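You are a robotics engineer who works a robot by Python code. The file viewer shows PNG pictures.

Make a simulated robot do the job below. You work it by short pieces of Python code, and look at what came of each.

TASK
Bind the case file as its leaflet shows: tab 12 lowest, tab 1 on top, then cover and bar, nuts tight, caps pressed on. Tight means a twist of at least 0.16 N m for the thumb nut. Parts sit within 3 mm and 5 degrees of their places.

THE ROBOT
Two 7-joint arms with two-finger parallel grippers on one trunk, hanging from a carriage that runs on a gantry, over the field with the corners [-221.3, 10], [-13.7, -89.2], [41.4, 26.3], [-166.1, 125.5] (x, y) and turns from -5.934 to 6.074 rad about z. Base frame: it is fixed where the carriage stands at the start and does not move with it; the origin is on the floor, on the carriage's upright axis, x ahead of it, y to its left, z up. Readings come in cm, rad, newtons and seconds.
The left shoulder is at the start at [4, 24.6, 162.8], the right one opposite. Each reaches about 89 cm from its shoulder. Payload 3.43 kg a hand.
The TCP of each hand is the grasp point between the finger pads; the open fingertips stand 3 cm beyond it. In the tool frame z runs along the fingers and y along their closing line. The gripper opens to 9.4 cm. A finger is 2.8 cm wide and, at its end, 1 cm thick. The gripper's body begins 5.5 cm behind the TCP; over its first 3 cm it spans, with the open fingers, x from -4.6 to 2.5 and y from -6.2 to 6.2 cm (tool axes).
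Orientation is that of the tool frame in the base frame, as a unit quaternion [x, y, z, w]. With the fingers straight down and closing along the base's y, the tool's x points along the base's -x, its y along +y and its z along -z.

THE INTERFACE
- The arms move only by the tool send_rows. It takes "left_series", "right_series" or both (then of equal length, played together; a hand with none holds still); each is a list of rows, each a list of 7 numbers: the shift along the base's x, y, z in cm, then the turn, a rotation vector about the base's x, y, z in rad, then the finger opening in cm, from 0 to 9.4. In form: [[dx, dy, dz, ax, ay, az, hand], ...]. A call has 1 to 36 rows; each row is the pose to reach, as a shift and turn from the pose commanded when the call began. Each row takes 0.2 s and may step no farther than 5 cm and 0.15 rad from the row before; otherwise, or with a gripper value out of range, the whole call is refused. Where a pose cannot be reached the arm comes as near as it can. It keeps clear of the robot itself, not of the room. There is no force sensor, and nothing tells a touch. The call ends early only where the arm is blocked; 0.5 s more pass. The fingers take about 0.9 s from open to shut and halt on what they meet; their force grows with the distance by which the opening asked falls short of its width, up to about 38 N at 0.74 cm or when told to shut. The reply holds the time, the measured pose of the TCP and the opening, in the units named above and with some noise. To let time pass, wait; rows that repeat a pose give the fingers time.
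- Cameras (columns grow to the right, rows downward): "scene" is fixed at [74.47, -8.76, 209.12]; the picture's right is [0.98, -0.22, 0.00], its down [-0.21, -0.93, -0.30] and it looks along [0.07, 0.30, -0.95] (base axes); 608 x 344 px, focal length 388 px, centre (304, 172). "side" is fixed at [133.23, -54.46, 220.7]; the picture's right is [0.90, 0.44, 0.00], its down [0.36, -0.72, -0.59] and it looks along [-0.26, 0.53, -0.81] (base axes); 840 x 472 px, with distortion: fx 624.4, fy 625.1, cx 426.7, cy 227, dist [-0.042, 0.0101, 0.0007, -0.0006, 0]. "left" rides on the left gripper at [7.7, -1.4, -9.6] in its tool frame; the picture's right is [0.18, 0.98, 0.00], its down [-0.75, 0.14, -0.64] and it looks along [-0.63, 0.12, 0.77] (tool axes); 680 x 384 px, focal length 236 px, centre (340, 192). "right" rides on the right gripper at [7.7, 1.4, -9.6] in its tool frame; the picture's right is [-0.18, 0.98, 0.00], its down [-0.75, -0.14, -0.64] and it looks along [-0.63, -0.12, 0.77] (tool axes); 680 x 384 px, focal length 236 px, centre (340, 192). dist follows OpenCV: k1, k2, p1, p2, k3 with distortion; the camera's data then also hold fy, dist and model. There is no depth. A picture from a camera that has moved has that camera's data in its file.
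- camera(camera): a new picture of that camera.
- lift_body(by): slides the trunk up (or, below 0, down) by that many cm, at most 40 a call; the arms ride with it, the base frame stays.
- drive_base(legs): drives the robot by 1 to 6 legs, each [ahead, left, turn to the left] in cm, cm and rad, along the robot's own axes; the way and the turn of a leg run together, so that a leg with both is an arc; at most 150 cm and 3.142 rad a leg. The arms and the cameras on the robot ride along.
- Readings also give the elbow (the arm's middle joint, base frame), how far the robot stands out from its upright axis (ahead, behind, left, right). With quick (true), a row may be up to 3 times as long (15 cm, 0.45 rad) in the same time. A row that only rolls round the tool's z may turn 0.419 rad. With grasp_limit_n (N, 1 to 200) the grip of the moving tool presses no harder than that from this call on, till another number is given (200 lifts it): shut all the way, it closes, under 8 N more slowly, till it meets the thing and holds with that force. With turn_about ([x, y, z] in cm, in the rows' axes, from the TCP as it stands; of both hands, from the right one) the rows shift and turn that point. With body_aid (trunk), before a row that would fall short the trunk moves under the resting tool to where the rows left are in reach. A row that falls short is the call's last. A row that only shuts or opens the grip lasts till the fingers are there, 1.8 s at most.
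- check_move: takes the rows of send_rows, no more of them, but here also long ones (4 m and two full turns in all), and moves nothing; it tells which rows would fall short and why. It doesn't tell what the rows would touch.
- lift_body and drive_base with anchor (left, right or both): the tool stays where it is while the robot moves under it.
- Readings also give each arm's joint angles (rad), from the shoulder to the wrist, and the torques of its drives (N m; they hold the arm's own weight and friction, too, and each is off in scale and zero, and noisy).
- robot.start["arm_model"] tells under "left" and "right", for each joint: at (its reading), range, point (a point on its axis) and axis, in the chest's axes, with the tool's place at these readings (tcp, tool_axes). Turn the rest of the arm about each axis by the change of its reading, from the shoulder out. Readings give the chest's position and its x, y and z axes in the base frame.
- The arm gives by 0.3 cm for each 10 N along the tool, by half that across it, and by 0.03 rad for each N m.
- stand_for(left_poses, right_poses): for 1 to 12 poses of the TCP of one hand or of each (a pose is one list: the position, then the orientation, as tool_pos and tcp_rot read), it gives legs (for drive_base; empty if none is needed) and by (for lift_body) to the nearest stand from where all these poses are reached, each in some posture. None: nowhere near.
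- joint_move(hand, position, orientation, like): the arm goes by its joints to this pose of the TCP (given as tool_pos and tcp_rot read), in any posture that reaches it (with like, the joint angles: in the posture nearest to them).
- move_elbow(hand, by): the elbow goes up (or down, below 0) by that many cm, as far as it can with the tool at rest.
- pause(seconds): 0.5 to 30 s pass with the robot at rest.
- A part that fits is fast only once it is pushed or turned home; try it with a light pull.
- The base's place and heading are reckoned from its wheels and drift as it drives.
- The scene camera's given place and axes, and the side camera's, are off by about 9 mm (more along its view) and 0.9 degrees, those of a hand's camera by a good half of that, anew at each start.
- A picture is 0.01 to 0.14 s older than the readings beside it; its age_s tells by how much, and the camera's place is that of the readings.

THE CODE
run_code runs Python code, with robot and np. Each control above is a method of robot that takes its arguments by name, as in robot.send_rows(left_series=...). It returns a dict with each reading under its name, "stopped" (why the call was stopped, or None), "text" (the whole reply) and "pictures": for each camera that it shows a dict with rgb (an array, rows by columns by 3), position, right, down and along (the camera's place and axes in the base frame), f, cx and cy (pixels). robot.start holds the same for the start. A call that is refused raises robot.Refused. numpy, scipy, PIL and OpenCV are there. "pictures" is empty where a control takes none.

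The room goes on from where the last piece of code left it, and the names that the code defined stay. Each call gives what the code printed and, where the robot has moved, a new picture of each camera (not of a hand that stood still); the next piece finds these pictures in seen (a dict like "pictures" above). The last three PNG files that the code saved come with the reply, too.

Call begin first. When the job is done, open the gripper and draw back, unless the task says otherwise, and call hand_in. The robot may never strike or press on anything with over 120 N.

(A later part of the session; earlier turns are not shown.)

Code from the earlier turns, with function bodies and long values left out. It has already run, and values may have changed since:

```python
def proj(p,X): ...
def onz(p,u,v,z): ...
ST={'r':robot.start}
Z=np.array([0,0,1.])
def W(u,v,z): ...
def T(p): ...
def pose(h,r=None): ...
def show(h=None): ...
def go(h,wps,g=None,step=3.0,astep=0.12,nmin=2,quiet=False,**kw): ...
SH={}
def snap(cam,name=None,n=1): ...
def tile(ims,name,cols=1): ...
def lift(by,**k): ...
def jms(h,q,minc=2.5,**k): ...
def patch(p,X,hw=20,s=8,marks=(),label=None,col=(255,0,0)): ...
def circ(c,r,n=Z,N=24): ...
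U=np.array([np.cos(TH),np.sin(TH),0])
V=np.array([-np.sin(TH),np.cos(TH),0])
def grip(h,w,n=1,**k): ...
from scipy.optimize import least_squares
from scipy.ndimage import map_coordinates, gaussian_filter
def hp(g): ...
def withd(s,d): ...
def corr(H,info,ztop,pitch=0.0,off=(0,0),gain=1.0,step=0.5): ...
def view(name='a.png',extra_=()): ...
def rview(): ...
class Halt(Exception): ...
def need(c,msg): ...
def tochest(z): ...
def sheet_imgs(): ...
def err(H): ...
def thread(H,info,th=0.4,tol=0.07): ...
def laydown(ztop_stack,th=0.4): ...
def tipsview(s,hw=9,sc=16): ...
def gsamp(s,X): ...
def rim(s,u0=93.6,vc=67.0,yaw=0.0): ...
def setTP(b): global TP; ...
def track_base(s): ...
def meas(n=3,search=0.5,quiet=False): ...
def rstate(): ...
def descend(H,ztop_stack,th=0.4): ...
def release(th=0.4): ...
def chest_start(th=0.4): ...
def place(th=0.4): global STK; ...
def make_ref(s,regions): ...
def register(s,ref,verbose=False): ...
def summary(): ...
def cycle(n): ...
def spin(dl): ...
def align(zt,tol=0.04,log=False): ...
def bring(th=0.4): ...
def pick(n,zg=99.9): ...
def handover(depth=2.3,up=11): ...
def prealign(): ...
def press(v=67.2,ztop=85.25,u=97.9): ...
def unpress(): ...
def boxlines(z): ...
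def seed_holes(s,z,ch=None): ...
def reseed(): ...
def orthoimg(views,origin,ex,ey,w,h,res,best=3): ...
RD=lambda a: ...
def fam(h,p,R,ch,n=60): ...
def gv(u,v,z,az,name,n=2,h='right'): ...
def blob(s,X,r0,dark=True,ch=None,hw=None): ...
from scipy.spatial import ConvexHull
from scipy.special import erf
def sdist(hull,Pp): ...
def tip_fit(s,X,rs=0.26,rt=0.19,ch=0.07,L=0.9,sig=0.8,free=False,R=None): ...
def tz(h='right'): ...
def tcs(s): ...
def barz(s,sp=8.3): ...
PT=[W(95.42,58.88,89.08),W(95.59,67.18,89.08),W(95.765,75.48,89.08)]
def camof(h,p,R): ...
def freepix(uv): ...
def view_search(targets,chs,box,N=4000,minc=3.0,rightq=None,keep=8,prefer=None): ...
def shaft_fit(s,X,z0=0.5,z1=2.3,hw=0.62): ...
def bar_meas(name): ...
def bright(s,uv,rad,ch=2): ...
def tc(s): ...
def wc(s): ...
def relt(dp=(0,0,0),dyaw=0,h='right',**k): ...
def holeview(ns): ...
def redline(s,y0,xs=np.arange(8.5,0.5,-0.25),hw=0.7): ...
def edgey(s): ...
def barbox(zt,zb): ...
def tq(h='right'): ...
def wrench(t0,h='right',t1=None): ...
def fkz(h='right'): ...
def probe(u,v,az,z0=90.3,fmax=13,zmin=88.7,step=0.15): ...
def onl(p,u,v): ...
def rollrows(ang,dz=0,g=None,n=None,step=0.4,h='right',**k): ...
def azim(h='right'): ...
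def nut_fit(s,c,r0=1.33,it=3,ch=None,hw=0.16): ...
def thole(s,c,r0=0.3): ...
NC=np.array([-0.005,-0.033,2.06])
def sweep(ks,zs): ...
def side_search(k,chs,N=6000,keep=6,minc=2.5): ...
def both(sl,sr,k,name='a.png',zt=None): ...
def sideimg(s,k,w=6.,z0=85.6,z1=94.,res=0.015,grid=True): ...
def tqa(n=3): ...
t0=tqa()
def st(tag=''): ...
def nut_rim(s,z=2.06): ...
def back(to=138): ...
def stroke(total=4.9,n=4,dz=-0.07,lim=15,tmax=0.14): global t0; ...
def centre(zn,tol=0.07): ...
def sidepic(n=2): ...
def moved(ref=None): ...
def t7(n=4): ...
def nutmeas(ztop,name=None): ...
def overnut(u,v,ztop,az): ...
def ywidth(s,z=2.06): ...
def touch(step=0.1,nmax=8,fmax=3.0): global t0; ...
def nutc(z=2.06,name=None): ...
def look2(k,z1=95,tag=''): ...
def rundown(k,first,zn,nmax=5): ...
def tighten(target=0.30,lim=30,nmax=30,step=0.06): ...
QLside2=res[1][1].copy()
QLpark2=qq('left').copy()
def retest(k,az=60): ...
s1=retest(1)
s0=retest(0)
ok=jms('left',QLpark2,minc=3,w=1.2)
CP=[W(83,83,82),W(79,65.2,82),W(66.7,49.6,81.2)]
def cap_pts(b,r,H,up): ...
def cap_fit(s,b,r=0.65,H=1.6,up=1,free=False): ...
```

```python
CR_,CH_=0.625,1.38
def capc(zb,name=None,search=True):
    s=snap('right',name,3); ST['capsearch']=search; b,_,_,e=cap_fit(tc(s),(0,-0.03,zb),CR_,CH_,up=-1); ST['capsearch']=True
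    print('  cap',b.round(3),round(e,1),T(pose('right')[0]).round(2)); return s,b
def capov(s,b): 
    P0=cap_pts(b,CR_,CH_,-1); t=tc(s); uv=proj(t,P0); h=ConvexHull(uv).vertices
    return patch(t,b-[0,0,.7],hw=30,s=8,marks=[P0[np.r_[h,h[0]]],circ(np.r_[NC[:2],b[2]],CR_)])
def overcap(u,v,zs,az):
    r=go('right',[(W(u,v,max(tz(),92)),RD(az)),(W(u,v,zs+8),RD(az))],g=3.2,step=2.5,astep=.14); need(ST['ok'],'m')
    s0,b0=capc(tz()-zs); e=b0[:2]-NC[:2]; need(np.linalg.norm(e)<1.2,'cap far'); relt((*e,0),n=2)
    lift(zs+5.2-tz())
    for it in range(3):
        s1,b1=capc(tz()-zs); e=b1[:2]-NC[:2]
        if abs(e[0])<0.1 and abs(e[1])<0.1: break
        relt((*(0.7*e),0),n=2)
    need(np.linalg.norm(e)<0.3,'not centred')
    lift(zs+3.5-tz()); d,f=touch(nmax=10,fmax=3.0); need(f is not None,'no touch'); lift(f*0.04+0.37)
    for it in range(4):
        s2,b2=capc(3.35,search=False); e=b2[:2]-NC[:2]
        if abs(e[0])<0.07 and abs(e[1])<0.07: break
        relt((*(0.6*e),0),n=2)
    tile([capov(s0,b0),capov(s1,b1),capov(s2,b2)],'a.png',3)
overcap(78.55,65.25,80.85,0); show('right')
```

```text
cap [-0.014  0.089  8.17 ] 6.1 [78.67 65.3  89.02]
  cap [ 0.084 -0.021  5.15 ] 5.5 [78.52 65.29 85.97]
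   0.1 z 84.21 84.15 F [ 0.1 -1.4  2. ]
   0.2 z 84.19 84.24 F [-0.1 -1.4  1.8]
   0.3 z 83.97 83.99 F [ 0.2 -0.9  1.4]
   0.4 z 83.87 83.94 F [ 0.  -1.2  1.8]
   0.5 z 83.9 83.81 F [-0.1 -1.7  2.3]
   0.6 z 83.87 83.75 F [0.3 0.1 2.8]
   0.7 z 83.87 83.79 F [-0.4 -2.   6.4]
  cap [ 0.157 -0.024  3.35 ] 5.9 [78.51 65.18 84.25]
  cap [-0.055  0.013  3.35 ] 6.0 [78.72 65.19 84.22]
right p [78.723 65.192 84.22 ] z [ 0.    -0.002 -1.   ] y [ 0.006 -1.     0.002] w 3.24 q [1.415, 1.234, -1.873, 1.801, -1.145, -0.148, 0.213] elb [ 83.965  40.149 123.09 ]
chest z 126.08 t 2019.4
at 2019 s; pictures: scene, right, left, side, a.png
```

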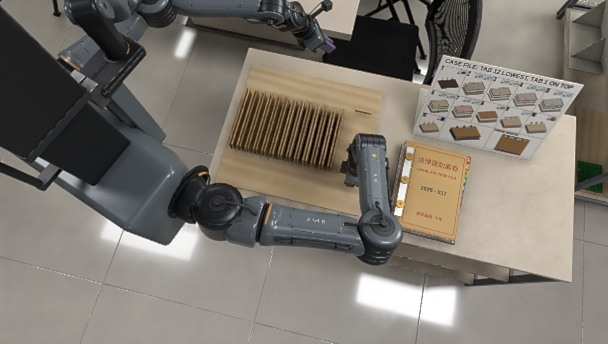

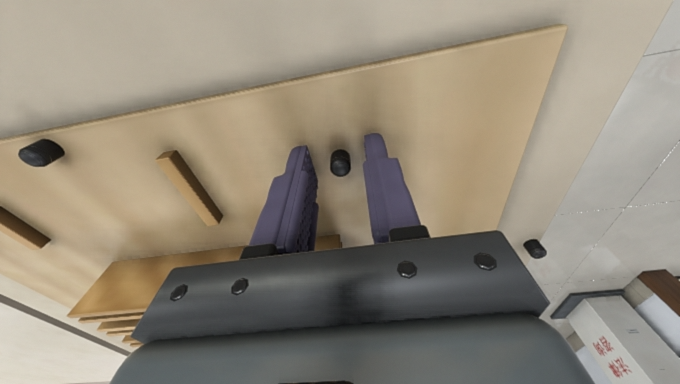

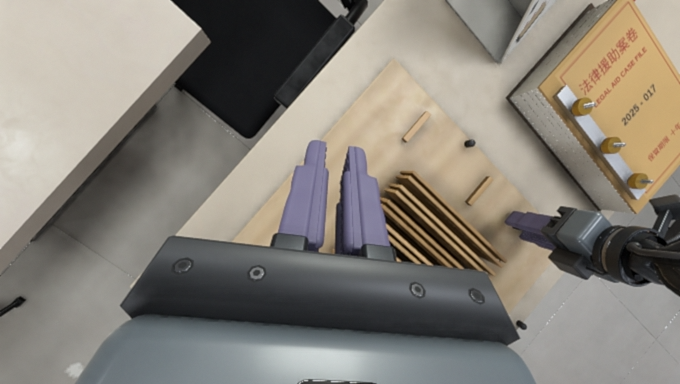

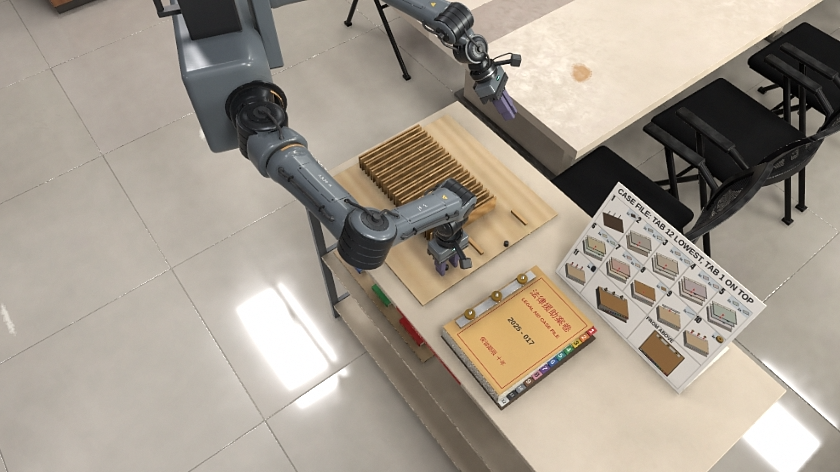

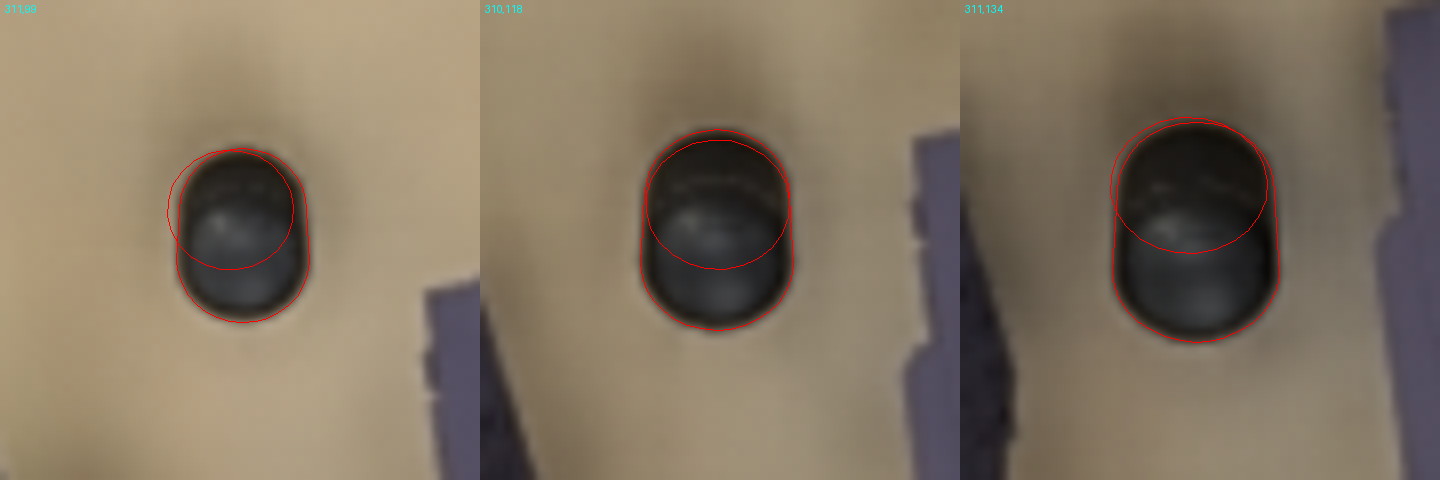

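```python
def capheld(s,b):
    return patch(tc(s),np.array([0,0,2.7]),hw=30,s=8,marks=[circ(b,CR_)])
grip('right',0,grasp_limit_n=20); s1=snap('right',None,3); print(ST['r']['right_width'])
lift(95.5-tz()); s2=snap('right',None,3); print(ST['r']['right_width'])
CB=np.array([-0.055,-0.033,3.35])
def topost(k,az,z=95.0,ch=129.5):
    r=go('right',(np.r_[(PT[k]+(-0.13*U+0.2*V))[:2],z],RD(0)),step=2.5,astep=.14); need(ST['ok'],'m')
    c=ST['r']['chest position'][2]
    if abs(ch-c)>0.5: lift(ch-c,anchor='right')
    rollrows(np.radians(az-azim())); show('right')
topost(2,116)
ok=jms('left',QLside2,minc=3,w=1.2); need(ok,'left')
def look3(k,z1=95.5):
    sl=snap('left','Lx',3); sr=snap('right','Nx',3); zt=tz()-89.0
    b=patch(tc(sr),np.array([0,0,4.6]),hw=26,s=12,marks=[circ(np.r_[CB[:2],zt],.2),circ(np.r_[CB[:2],zt+.07],.265),circ(CB,CR_)])
    a=sideimg(sl,k,w=5,z0=z1-7,z1=z1,res=.011); print('e',T(ST['e']).round(2),'tool x',T(pose('right')[1][:,0]).round(2),T(pose('right')[0]).round(2)); return [a,b]
tile([capheld(s1,CB),capheld(s2,CB)],'b.png',2)
tile(look3(2),'a.png',2)
```

```text
1.24
1.24
right p [95.697 75.969 94.96 ] z [-0.    -0.006 -1.   ] y [ 0.901  0.433 -0.003] w 1.24 q [1.689, 0.84, -2.236, 0.918, -1.145, 0.403, -2.208] elb [ 80.415  52.515 130.85 ]
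chest z 129.8 t 2029.6
e [ 0.45 -0.89  0.  ] tool x [-0.43  0.9  -0.01] [95.71 76.   94.97]
at 2034 s; pictures: scene, right, left, side, b.png, a.png
```

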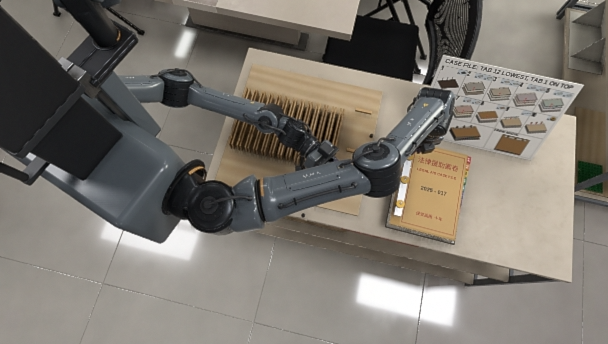

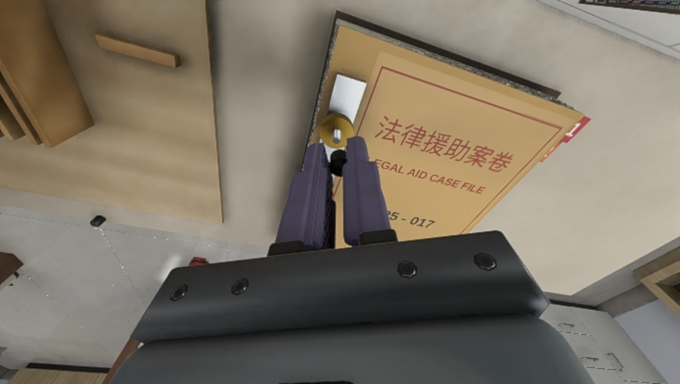

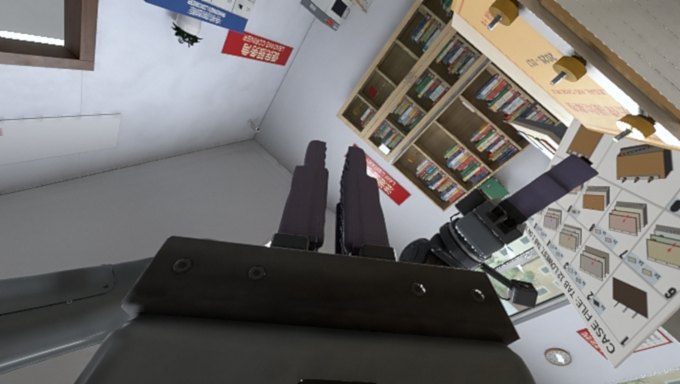

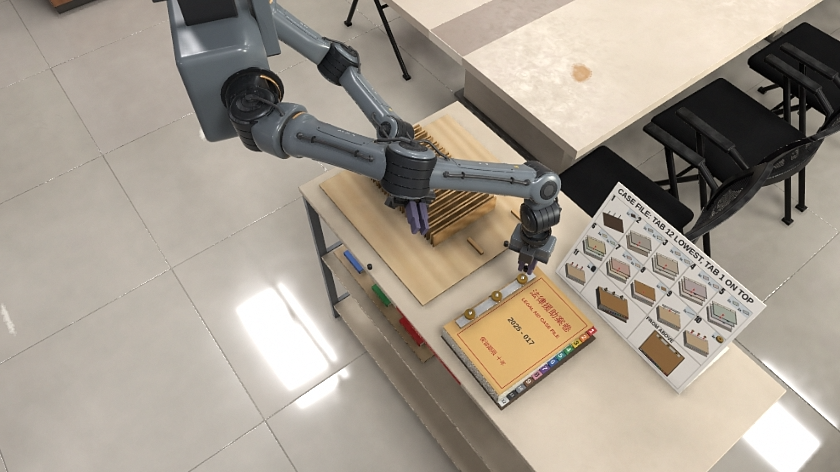

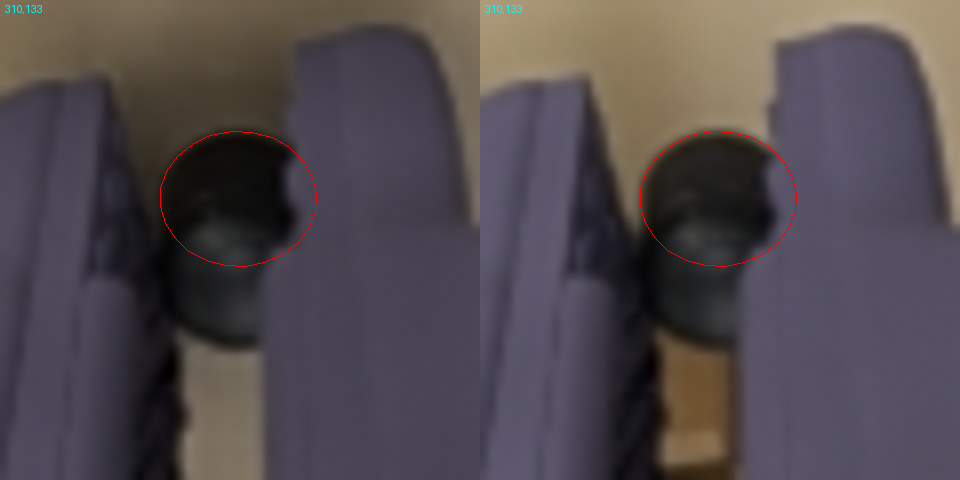

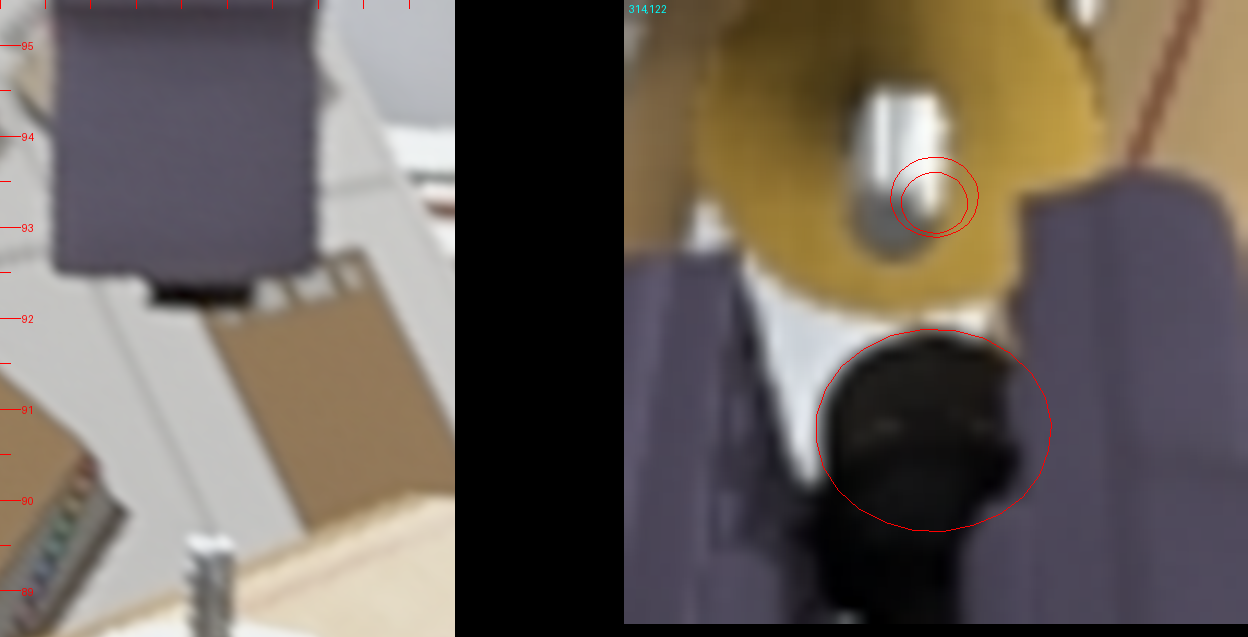

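```python
relt((-0.11,-0.21,0),n=2)
tile(look3(2),'a.png',2)
```

```text
e [ 0.45 -0.89  0.  ] tool x [-0.43  0.9  -0.01] [95.51 75.71 95.1 ]
at 2035 s; pictures: scene, right, side, a.png
```

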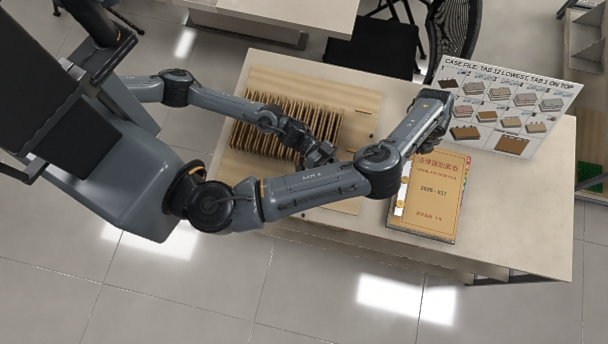

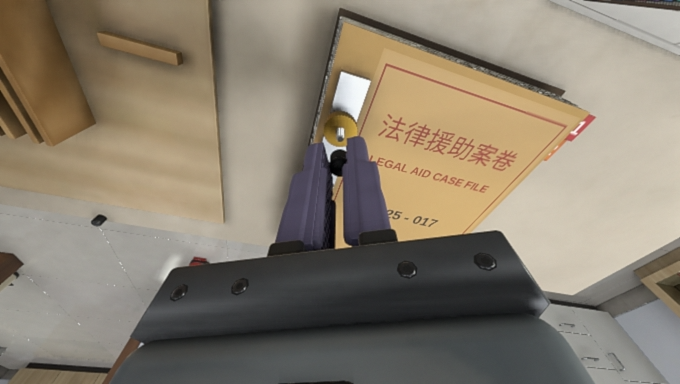

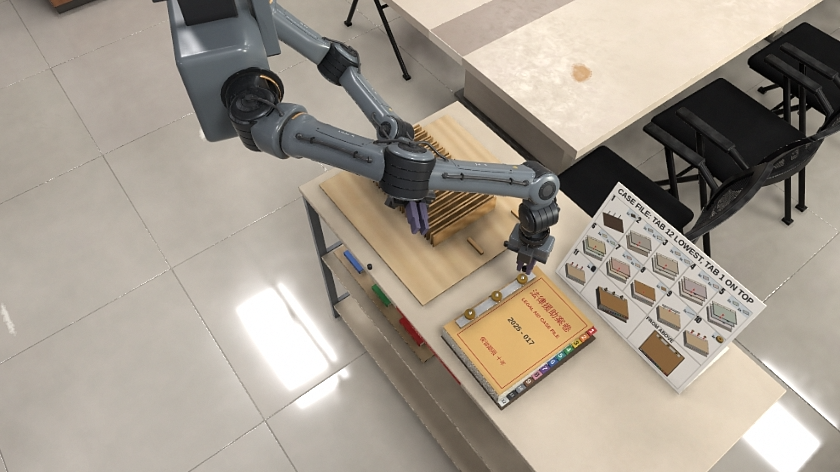

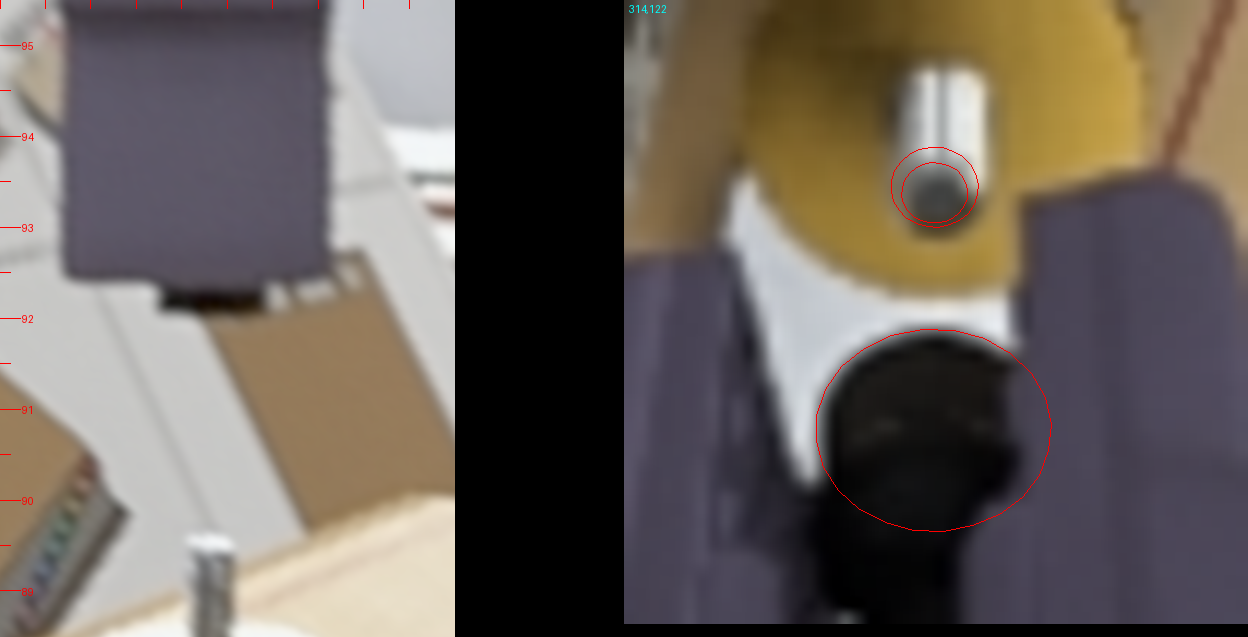

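```python
lift(-2.15); a=look3(2,z1=93)[0]
d,f=touch(step=0.12,nmax=17,fmax=14); print(d,f,ST['r']['right_width'])
b,c=look3(2,z1=93)
tile([a,b,c],'a.png',3)
```

```text
e [ 0.45 -0.89  0.  ] tool x [-0.43  0.9  -0.01] [95.47 75.76 92.77]
   0.12 z 92.68 92.72 F [ 0.9  0.2 -0.1]
   0.24 z 92.57 92.61 F [-1.4 -1.1  0.7]
   0.36 z 92.42 92.57 F [-1.2 -1.   0.7]
   0.48 z 92.42 92.46 F [-0.7 -0.5  0.5]
   0.6 z 92.3 92.32 F [-0.6 -0.8  0.5]
   0.72 z 92.06 92.21 F [-1.1 -0.8  0.8]
   0.84 z 92.07 92.17 F [-0.2 -0.4 -0.2]
   0.96 z 91.88 91.96 F [ 0.2 -0.6  0.2]
   1.08 z 91.84 91.88 F [-1.2 -1.1  1. ]
   1.2 z 91.66 91.72 F [ 0.3 -0.1  0.1]
   1.32 z 91.43 91.64 F [ 0.3 -0.  -0.2]
   1.44 z 91.41 91.58 F [-0.4 -0.4  2. ]
   1.56 z 91.39 91.56 F [-1.6 -2.   5.3]
   1.68 z 91.5 91.53 F [-0.5 -0.7  5.8]
   1.8 z 91.51 91.54 F [-3.3 -2.7 11.3]
   1.92 z 91.5 91.46 F [-4.5 -4.1 14.1]
1.9200000000000008 14.136692078987464 1.24
e [ 0.45 -0.9   0.  ] tool x [-0.43  0.9  -0.01] [95.54 75.73 91.48]
at 2049 s; pictures: scene, right, left, side, a.png
```

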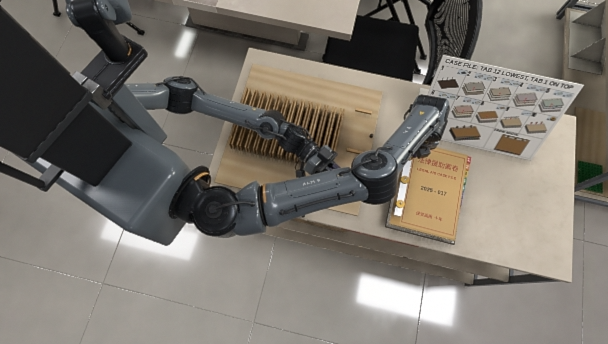

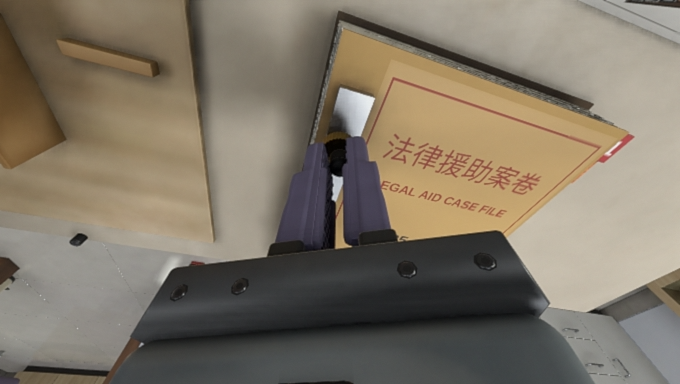

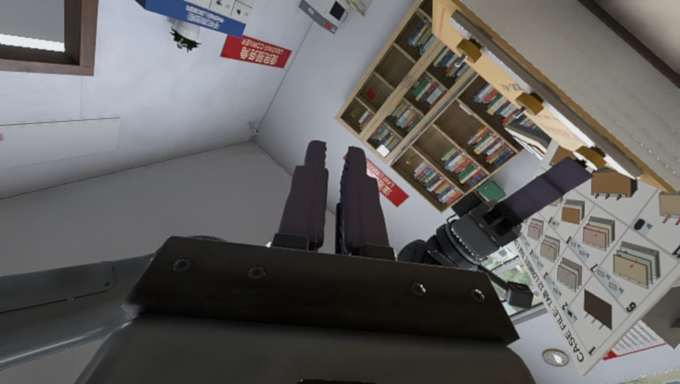

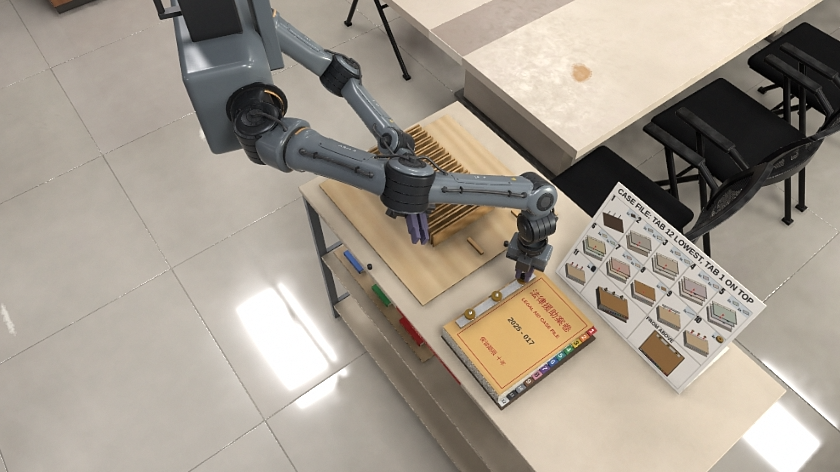

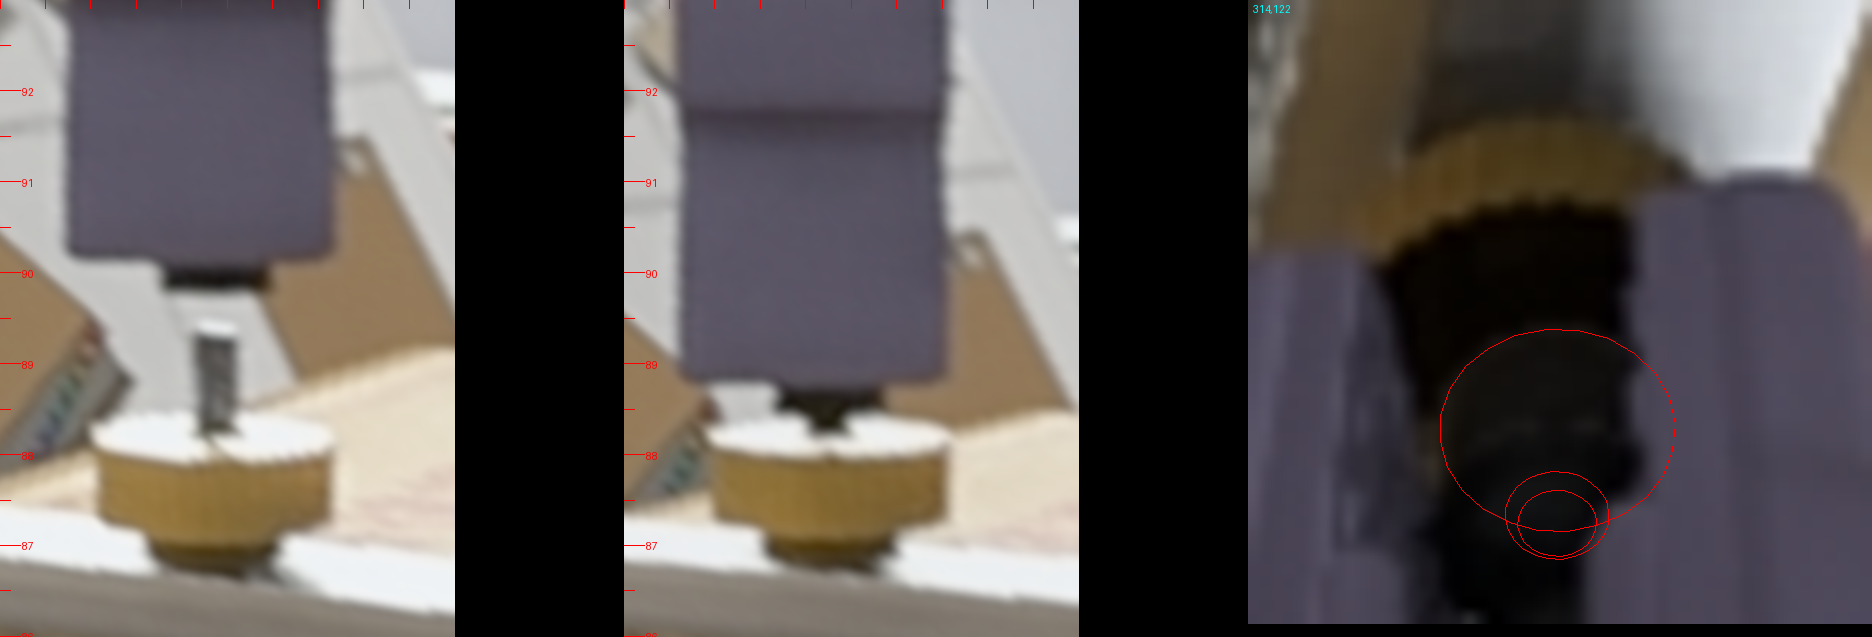

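```python
grip('right',0,grasp_limit_n=38)
def pressmore(nmax=8,fmax=34,step=0.12):
    d=0
    for i in range(nmax):
        lift(-step); d+=step; F,M=wrench(t0); print('  ',round(d,2),'z',round(tz(),2),round(fkz(),2),'F',F.round(1),ST['r']['right_width'])
        if F[2]>fmax: break
    return d
d2=pressmore()
b2,c2=look3(2,z1=93)
tile([b,b2,c2],'a.png',3)
```

```text
0.12 z 91.47 91.49 F [-4.4 -4.3 16.2] 1.16
   0.24 z 91.47 91.35 F [-5.6 -5.1 18.8] 1.16
   0.36 z 91.47 91.4 F [-5.  -5.  20.5] 1.16
   0.48 z 91.47 91.44 F [-5.1 -5.5 23.4] 1.16
   0.6 z 91.46 91.42 F [-8.1 -8.1 26.3] 1.16
   0.72 z 91.45 91.47 F [-8.1 -8.  27.7] 1.16
   0.84 z 91.33 91.53 F [-10.3 -11.   33.1] 1.16
   0.96 z 91.37 91.35 F [ -9.3 -10.2  34.3] 1.16
e [ 0.45 -0.89  0.  ] tool x [-0.44  0.9  -0.  ] [95.73 75.8  91.36]
at 2056 s; pictures: scene, left, side, a.png
```

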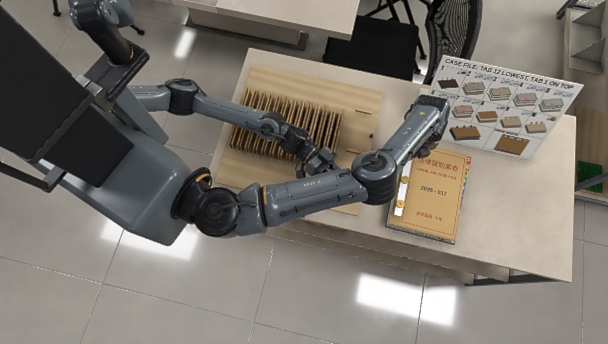

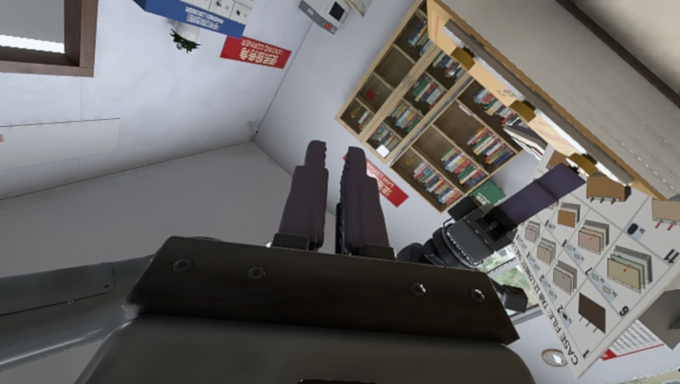

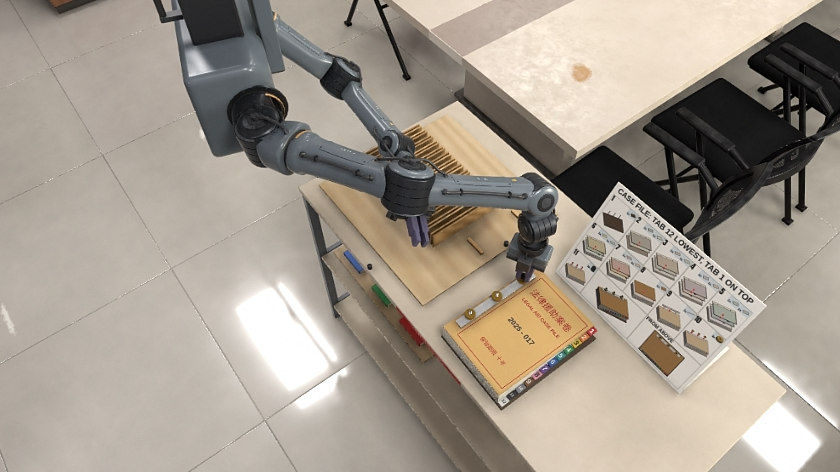

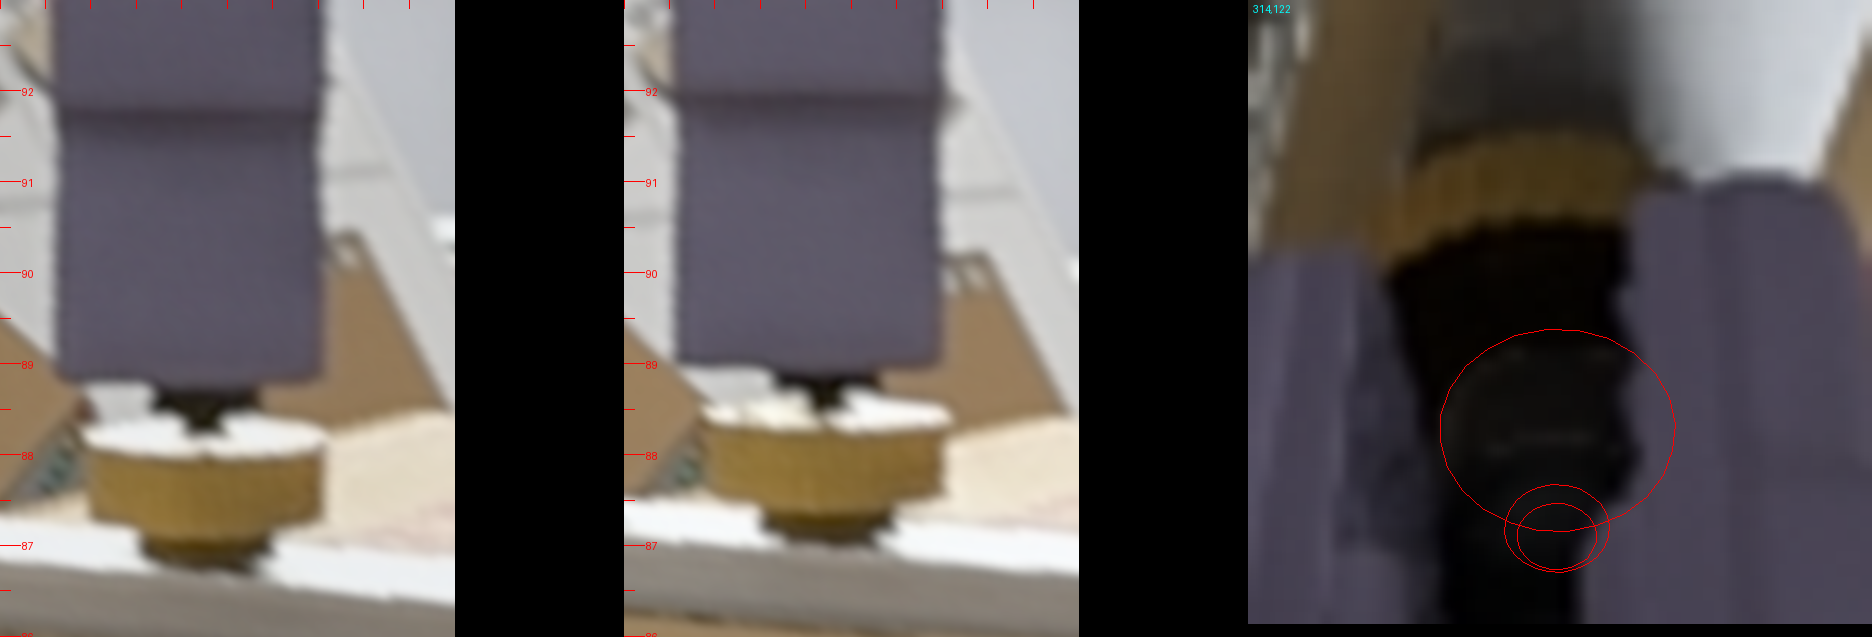

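```python
ims=[]
for up in (0.9,0.4,0.1,0.08,0.08,0.08):
    lift(up); t1=tqa(2); F,M=wrench(t0,t1=t1); print(up,'z',round(tz(),2),round(fkz(),2),'F',F.round(1))
    sl=snap('left',None,3); ims.append(sideimg(sl,2,w=3.2,z0=86.8,z1=90,res=.01))
    if F[2]<-3: break
tile(ims,'a.png',6)
```

```text
0.9 z 91.37 91.34 F [-2.6 -2.7 11.2]
0.4 z 91.46 91.33 F [-0.1  0.4  3.7]
0.1 z 91.45 91.3 F [1.3 2.6 0.4]
0.08 z 91.45 91.32 F [ 2.1  2.2 -1.1]
0.08 z 91.45 91.28 F [ 2.8  3.2 -4. ]
at 2067 s; pictures: scene, left, side, a.png
```

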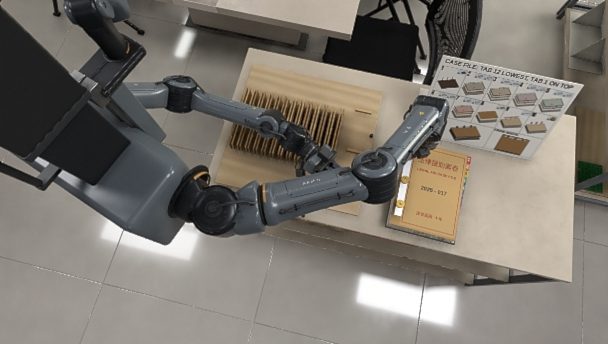

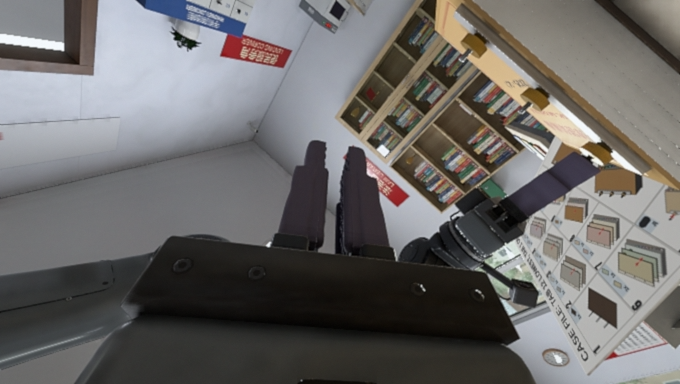

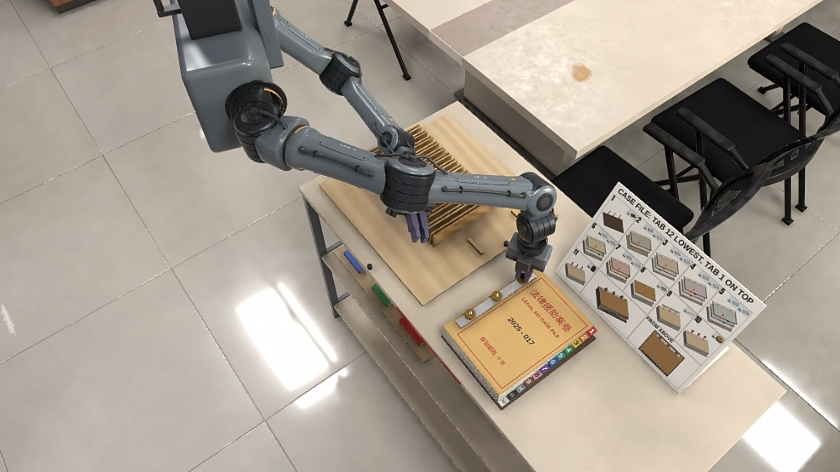

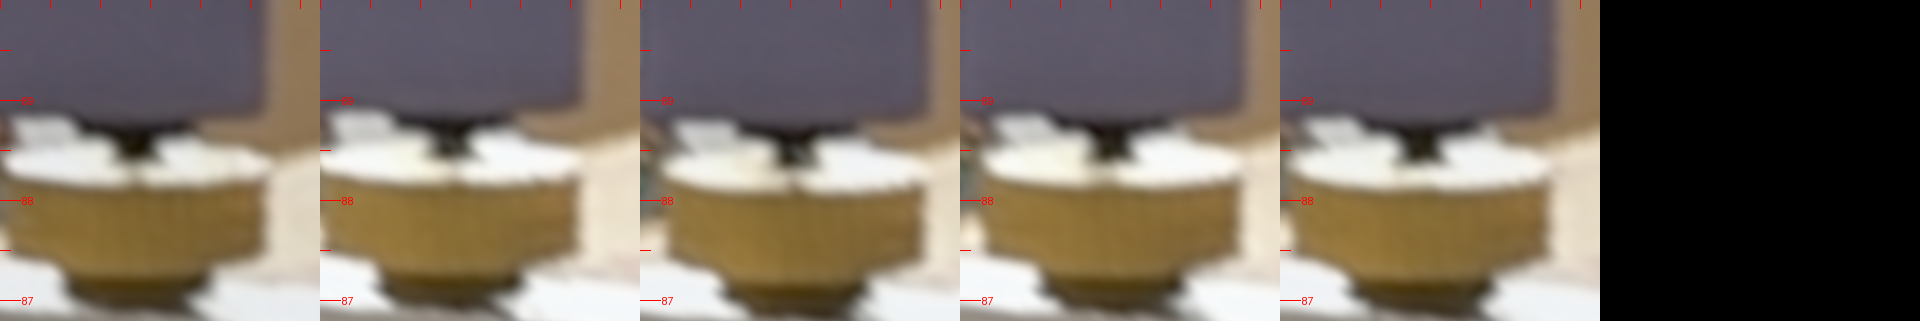

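```python
ims=[ims[1]]
lift(0.1); t1=tqa(2); F,M=wrench(t0,t1=t1); print('z',round(tz(),2),round(fkz(),2),'F',F.round(1))
sl=snap('left',None,3); ims.append(sideimg(sl,2,w=3.2,z0=86.8,z1=90,res=.01))
lift(-1.1); F,M=wrench(t0); print('z',round(tz(),2),round(fkz(),2),'F',F.round(1))
lift(0.85); F,M=wrench(t0); print('z',round(tz(),2),round(fkz(),2),'F',F.round(1))
grip('right',3.2); lift(4.0)
sl=snap('left','Lcap2',3); sr=snap('right',None,3)
tile(ims,'b.png',2)
tile([sideimg(sl,2,w=5,z0=86,z1=91,res=.008),patch(sr,PT[2]-0.5*Z,hw=31,s=10)],'a.png',2); print(moved())
```

```text
z 91.46 91.34 F [ 2.1  3.1 -5.4]
z 91.45 91.47 F [-6.  -5.  20.4]
z 91.45 91.43 F [-0.9  0.1 -0.3]
[[-0.07, 0.06, 0.97], [-0.1, 0.04, 0.97], [-0.08, 0.07, 0.98]]
at 2074 s; pictures: scene, right, left, side, b.png, a.png
```

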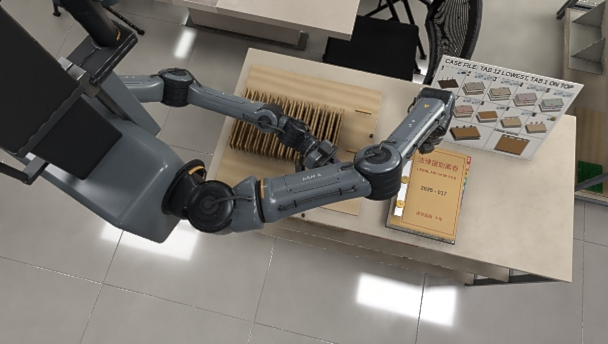

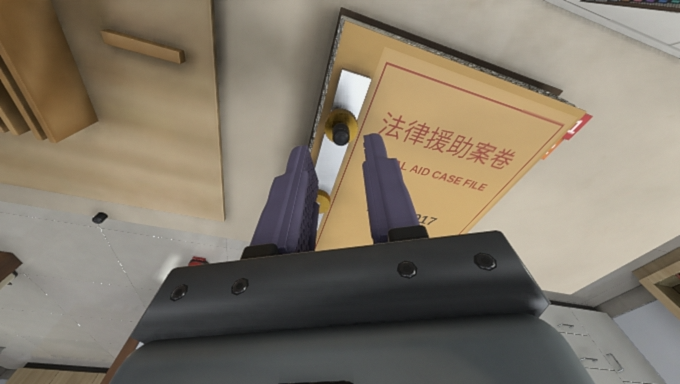

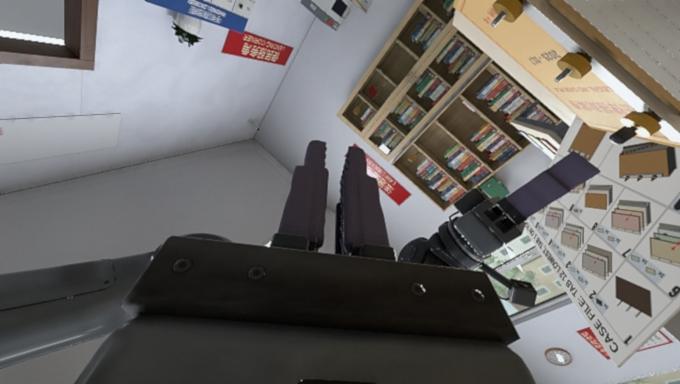

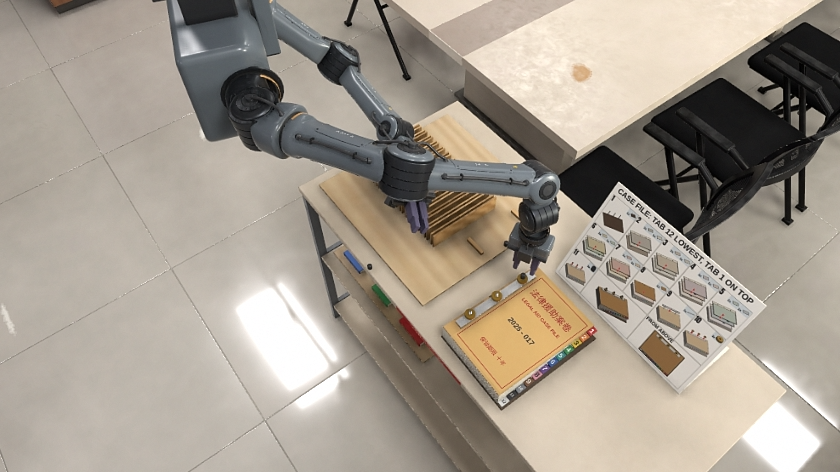

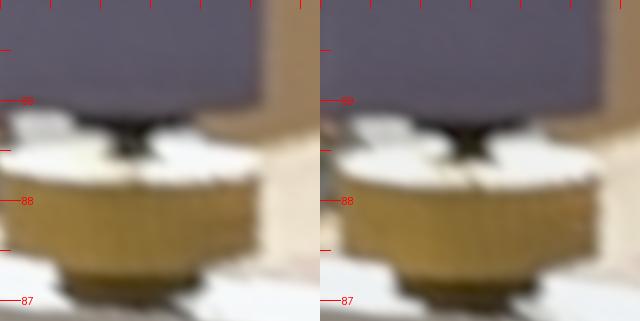

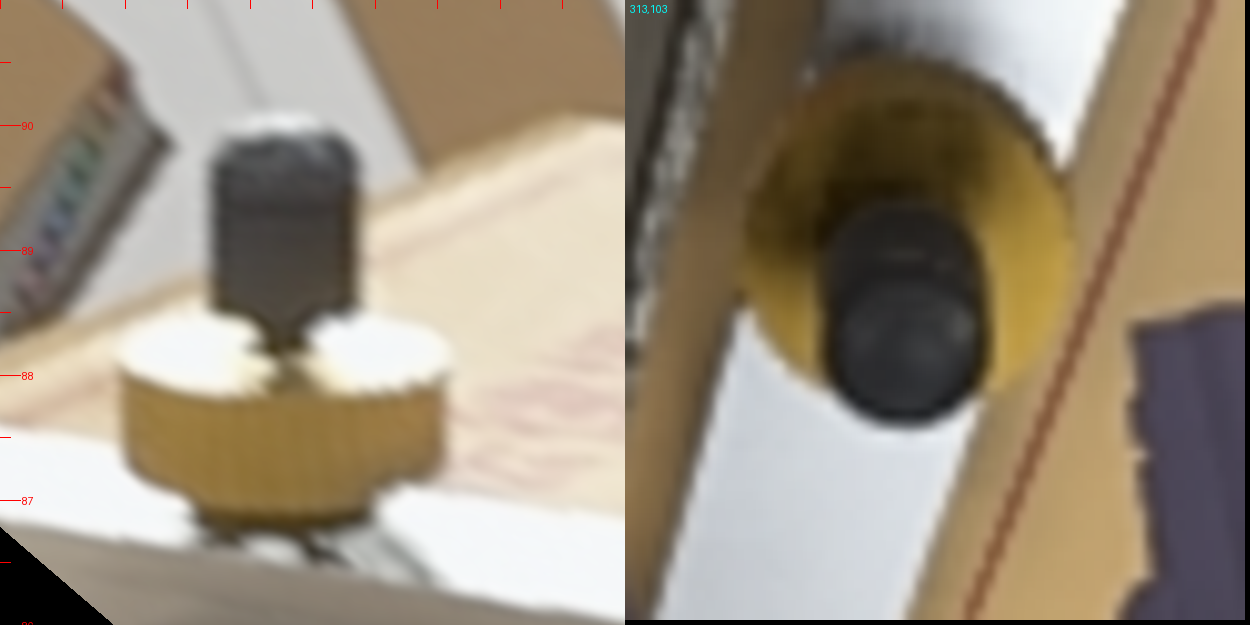

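```python
ok=jms('left',QLpark2,minc=3,w=1.2); need(ok,'left')
rollrows(np.radians(0-azim()))
overcap(82.5,82.75,80.85,0); show('right')
```

```text
cap [ 0.368 -0.165  7.98 ] 5.5 [82.27 82.57 88.87]
  cap [-0.033  0.121  5.22 ] 5.2 [82.79 82.89 86.04]
  cap [-0.066 -0.032  5.24 ] 5.7 [82.72 82.64 86.09]
   0.1 z 84.26 84.17 F [-0.4 -0.7  0.8]
   0.2 z 84.19 84.12 F [ 0.3  0.1 -0.3]
   0.3 z 84.05 84.01 F [-0.1  0.4 -0.2]
   0.4 z 83.92 83.8 F [ 0.6  0.9 -1.7]
   0.5 z 83.84 83.78 F [ 0.7  1.1 -1.3]
   0.6 z 83.83 83.78 F [-1.  -0.8  2.4]
   0.7 z 83.71 83.76 F [-1.8 -1.3  4.8]
  cap [-0.023 -0.035  3.35 ] 5.8 [82.67 82.68 84.18]
right p [82.667 82.684 84.18 ] z [-0.002 -0.    -1.   ] y [ 0.004 -1.     0.   ] w 3.16 q [1.45, 0.702, -1.939, 1.016, -1.138, 0.152, 0.035] elb [ 77.7    56.372 122.16 ]
chest z 126.67 t 2092.7
at 2093 s; pictures: scene, right, left, side, a.png
```

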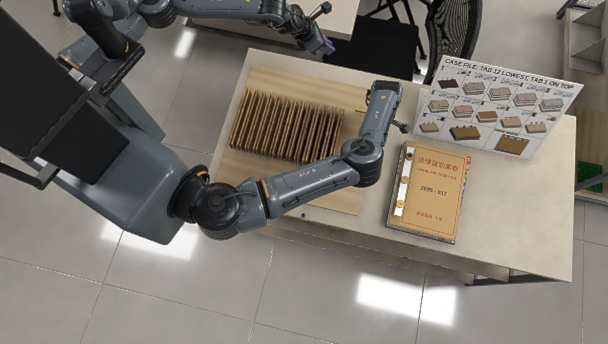

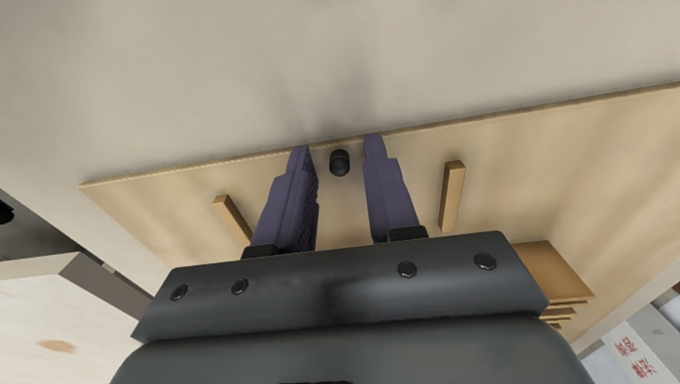

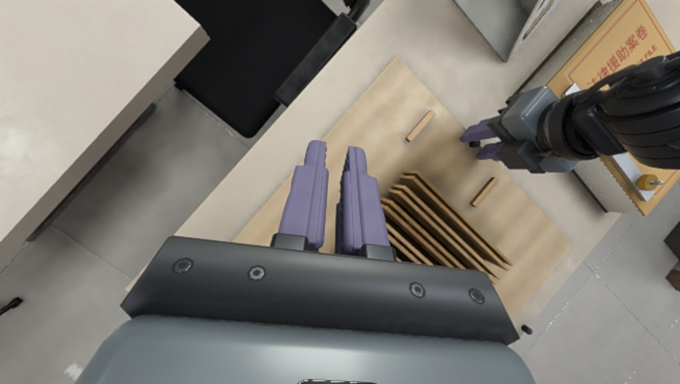

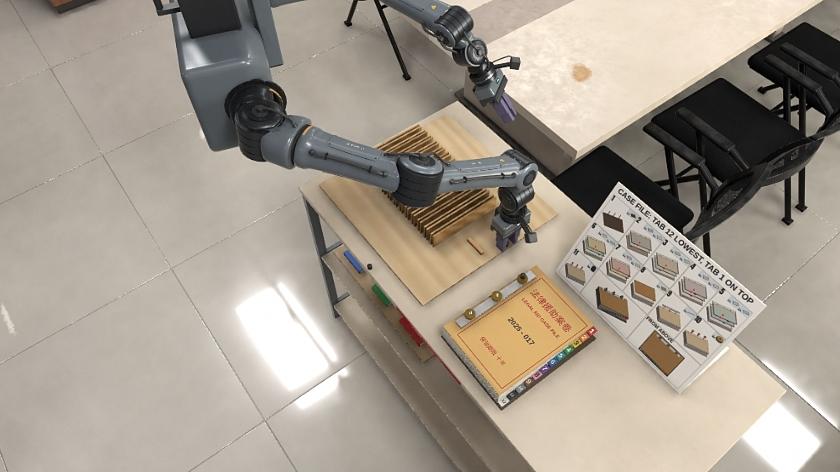

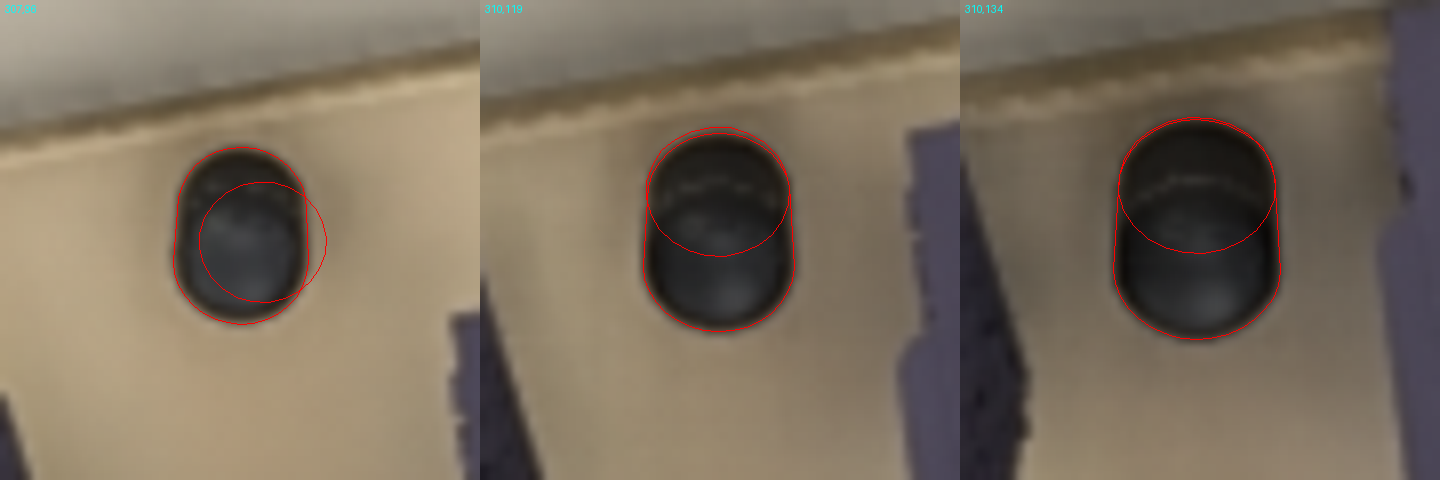

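```python
grip('right',0,grasp_limit_n=20); s1=snap('right',None,3); print(ST['r']['right_width'])
lift(96-tz()); s2=snap('right',None,3); print(ST['r']['right_width'])
CB=np.array([-0.025,-0.033,3.35])
topost(1,103)
ok=jms('left',QLside2,minc=3,w=1.2); need(ok,'left')
tile([capheld(s1,CB),capheld(s2,CB)],'b.png',2)
tile(look3(1),'a.png',2)
```

```text
1.23
1.23
right p [95.359 67.41  94.9  ] z [ 0.001  0.002 -1.   ] y [0.974 0.225 0.001] w 1.23 q [1.773, 1.15, -2.176, 1.272, -1.187, 0.199, -1.988] elb [ 83.809  42.844 131.16 ]
chest z 129.72 t 2103.1
e [ 0.23 -0.97  0.  ] tool x [-0.22  0.97  0.  ] [95.36 67.36 94.91]
at 2107 s; pictures: scene, right, left, side, b.png, a.png
```

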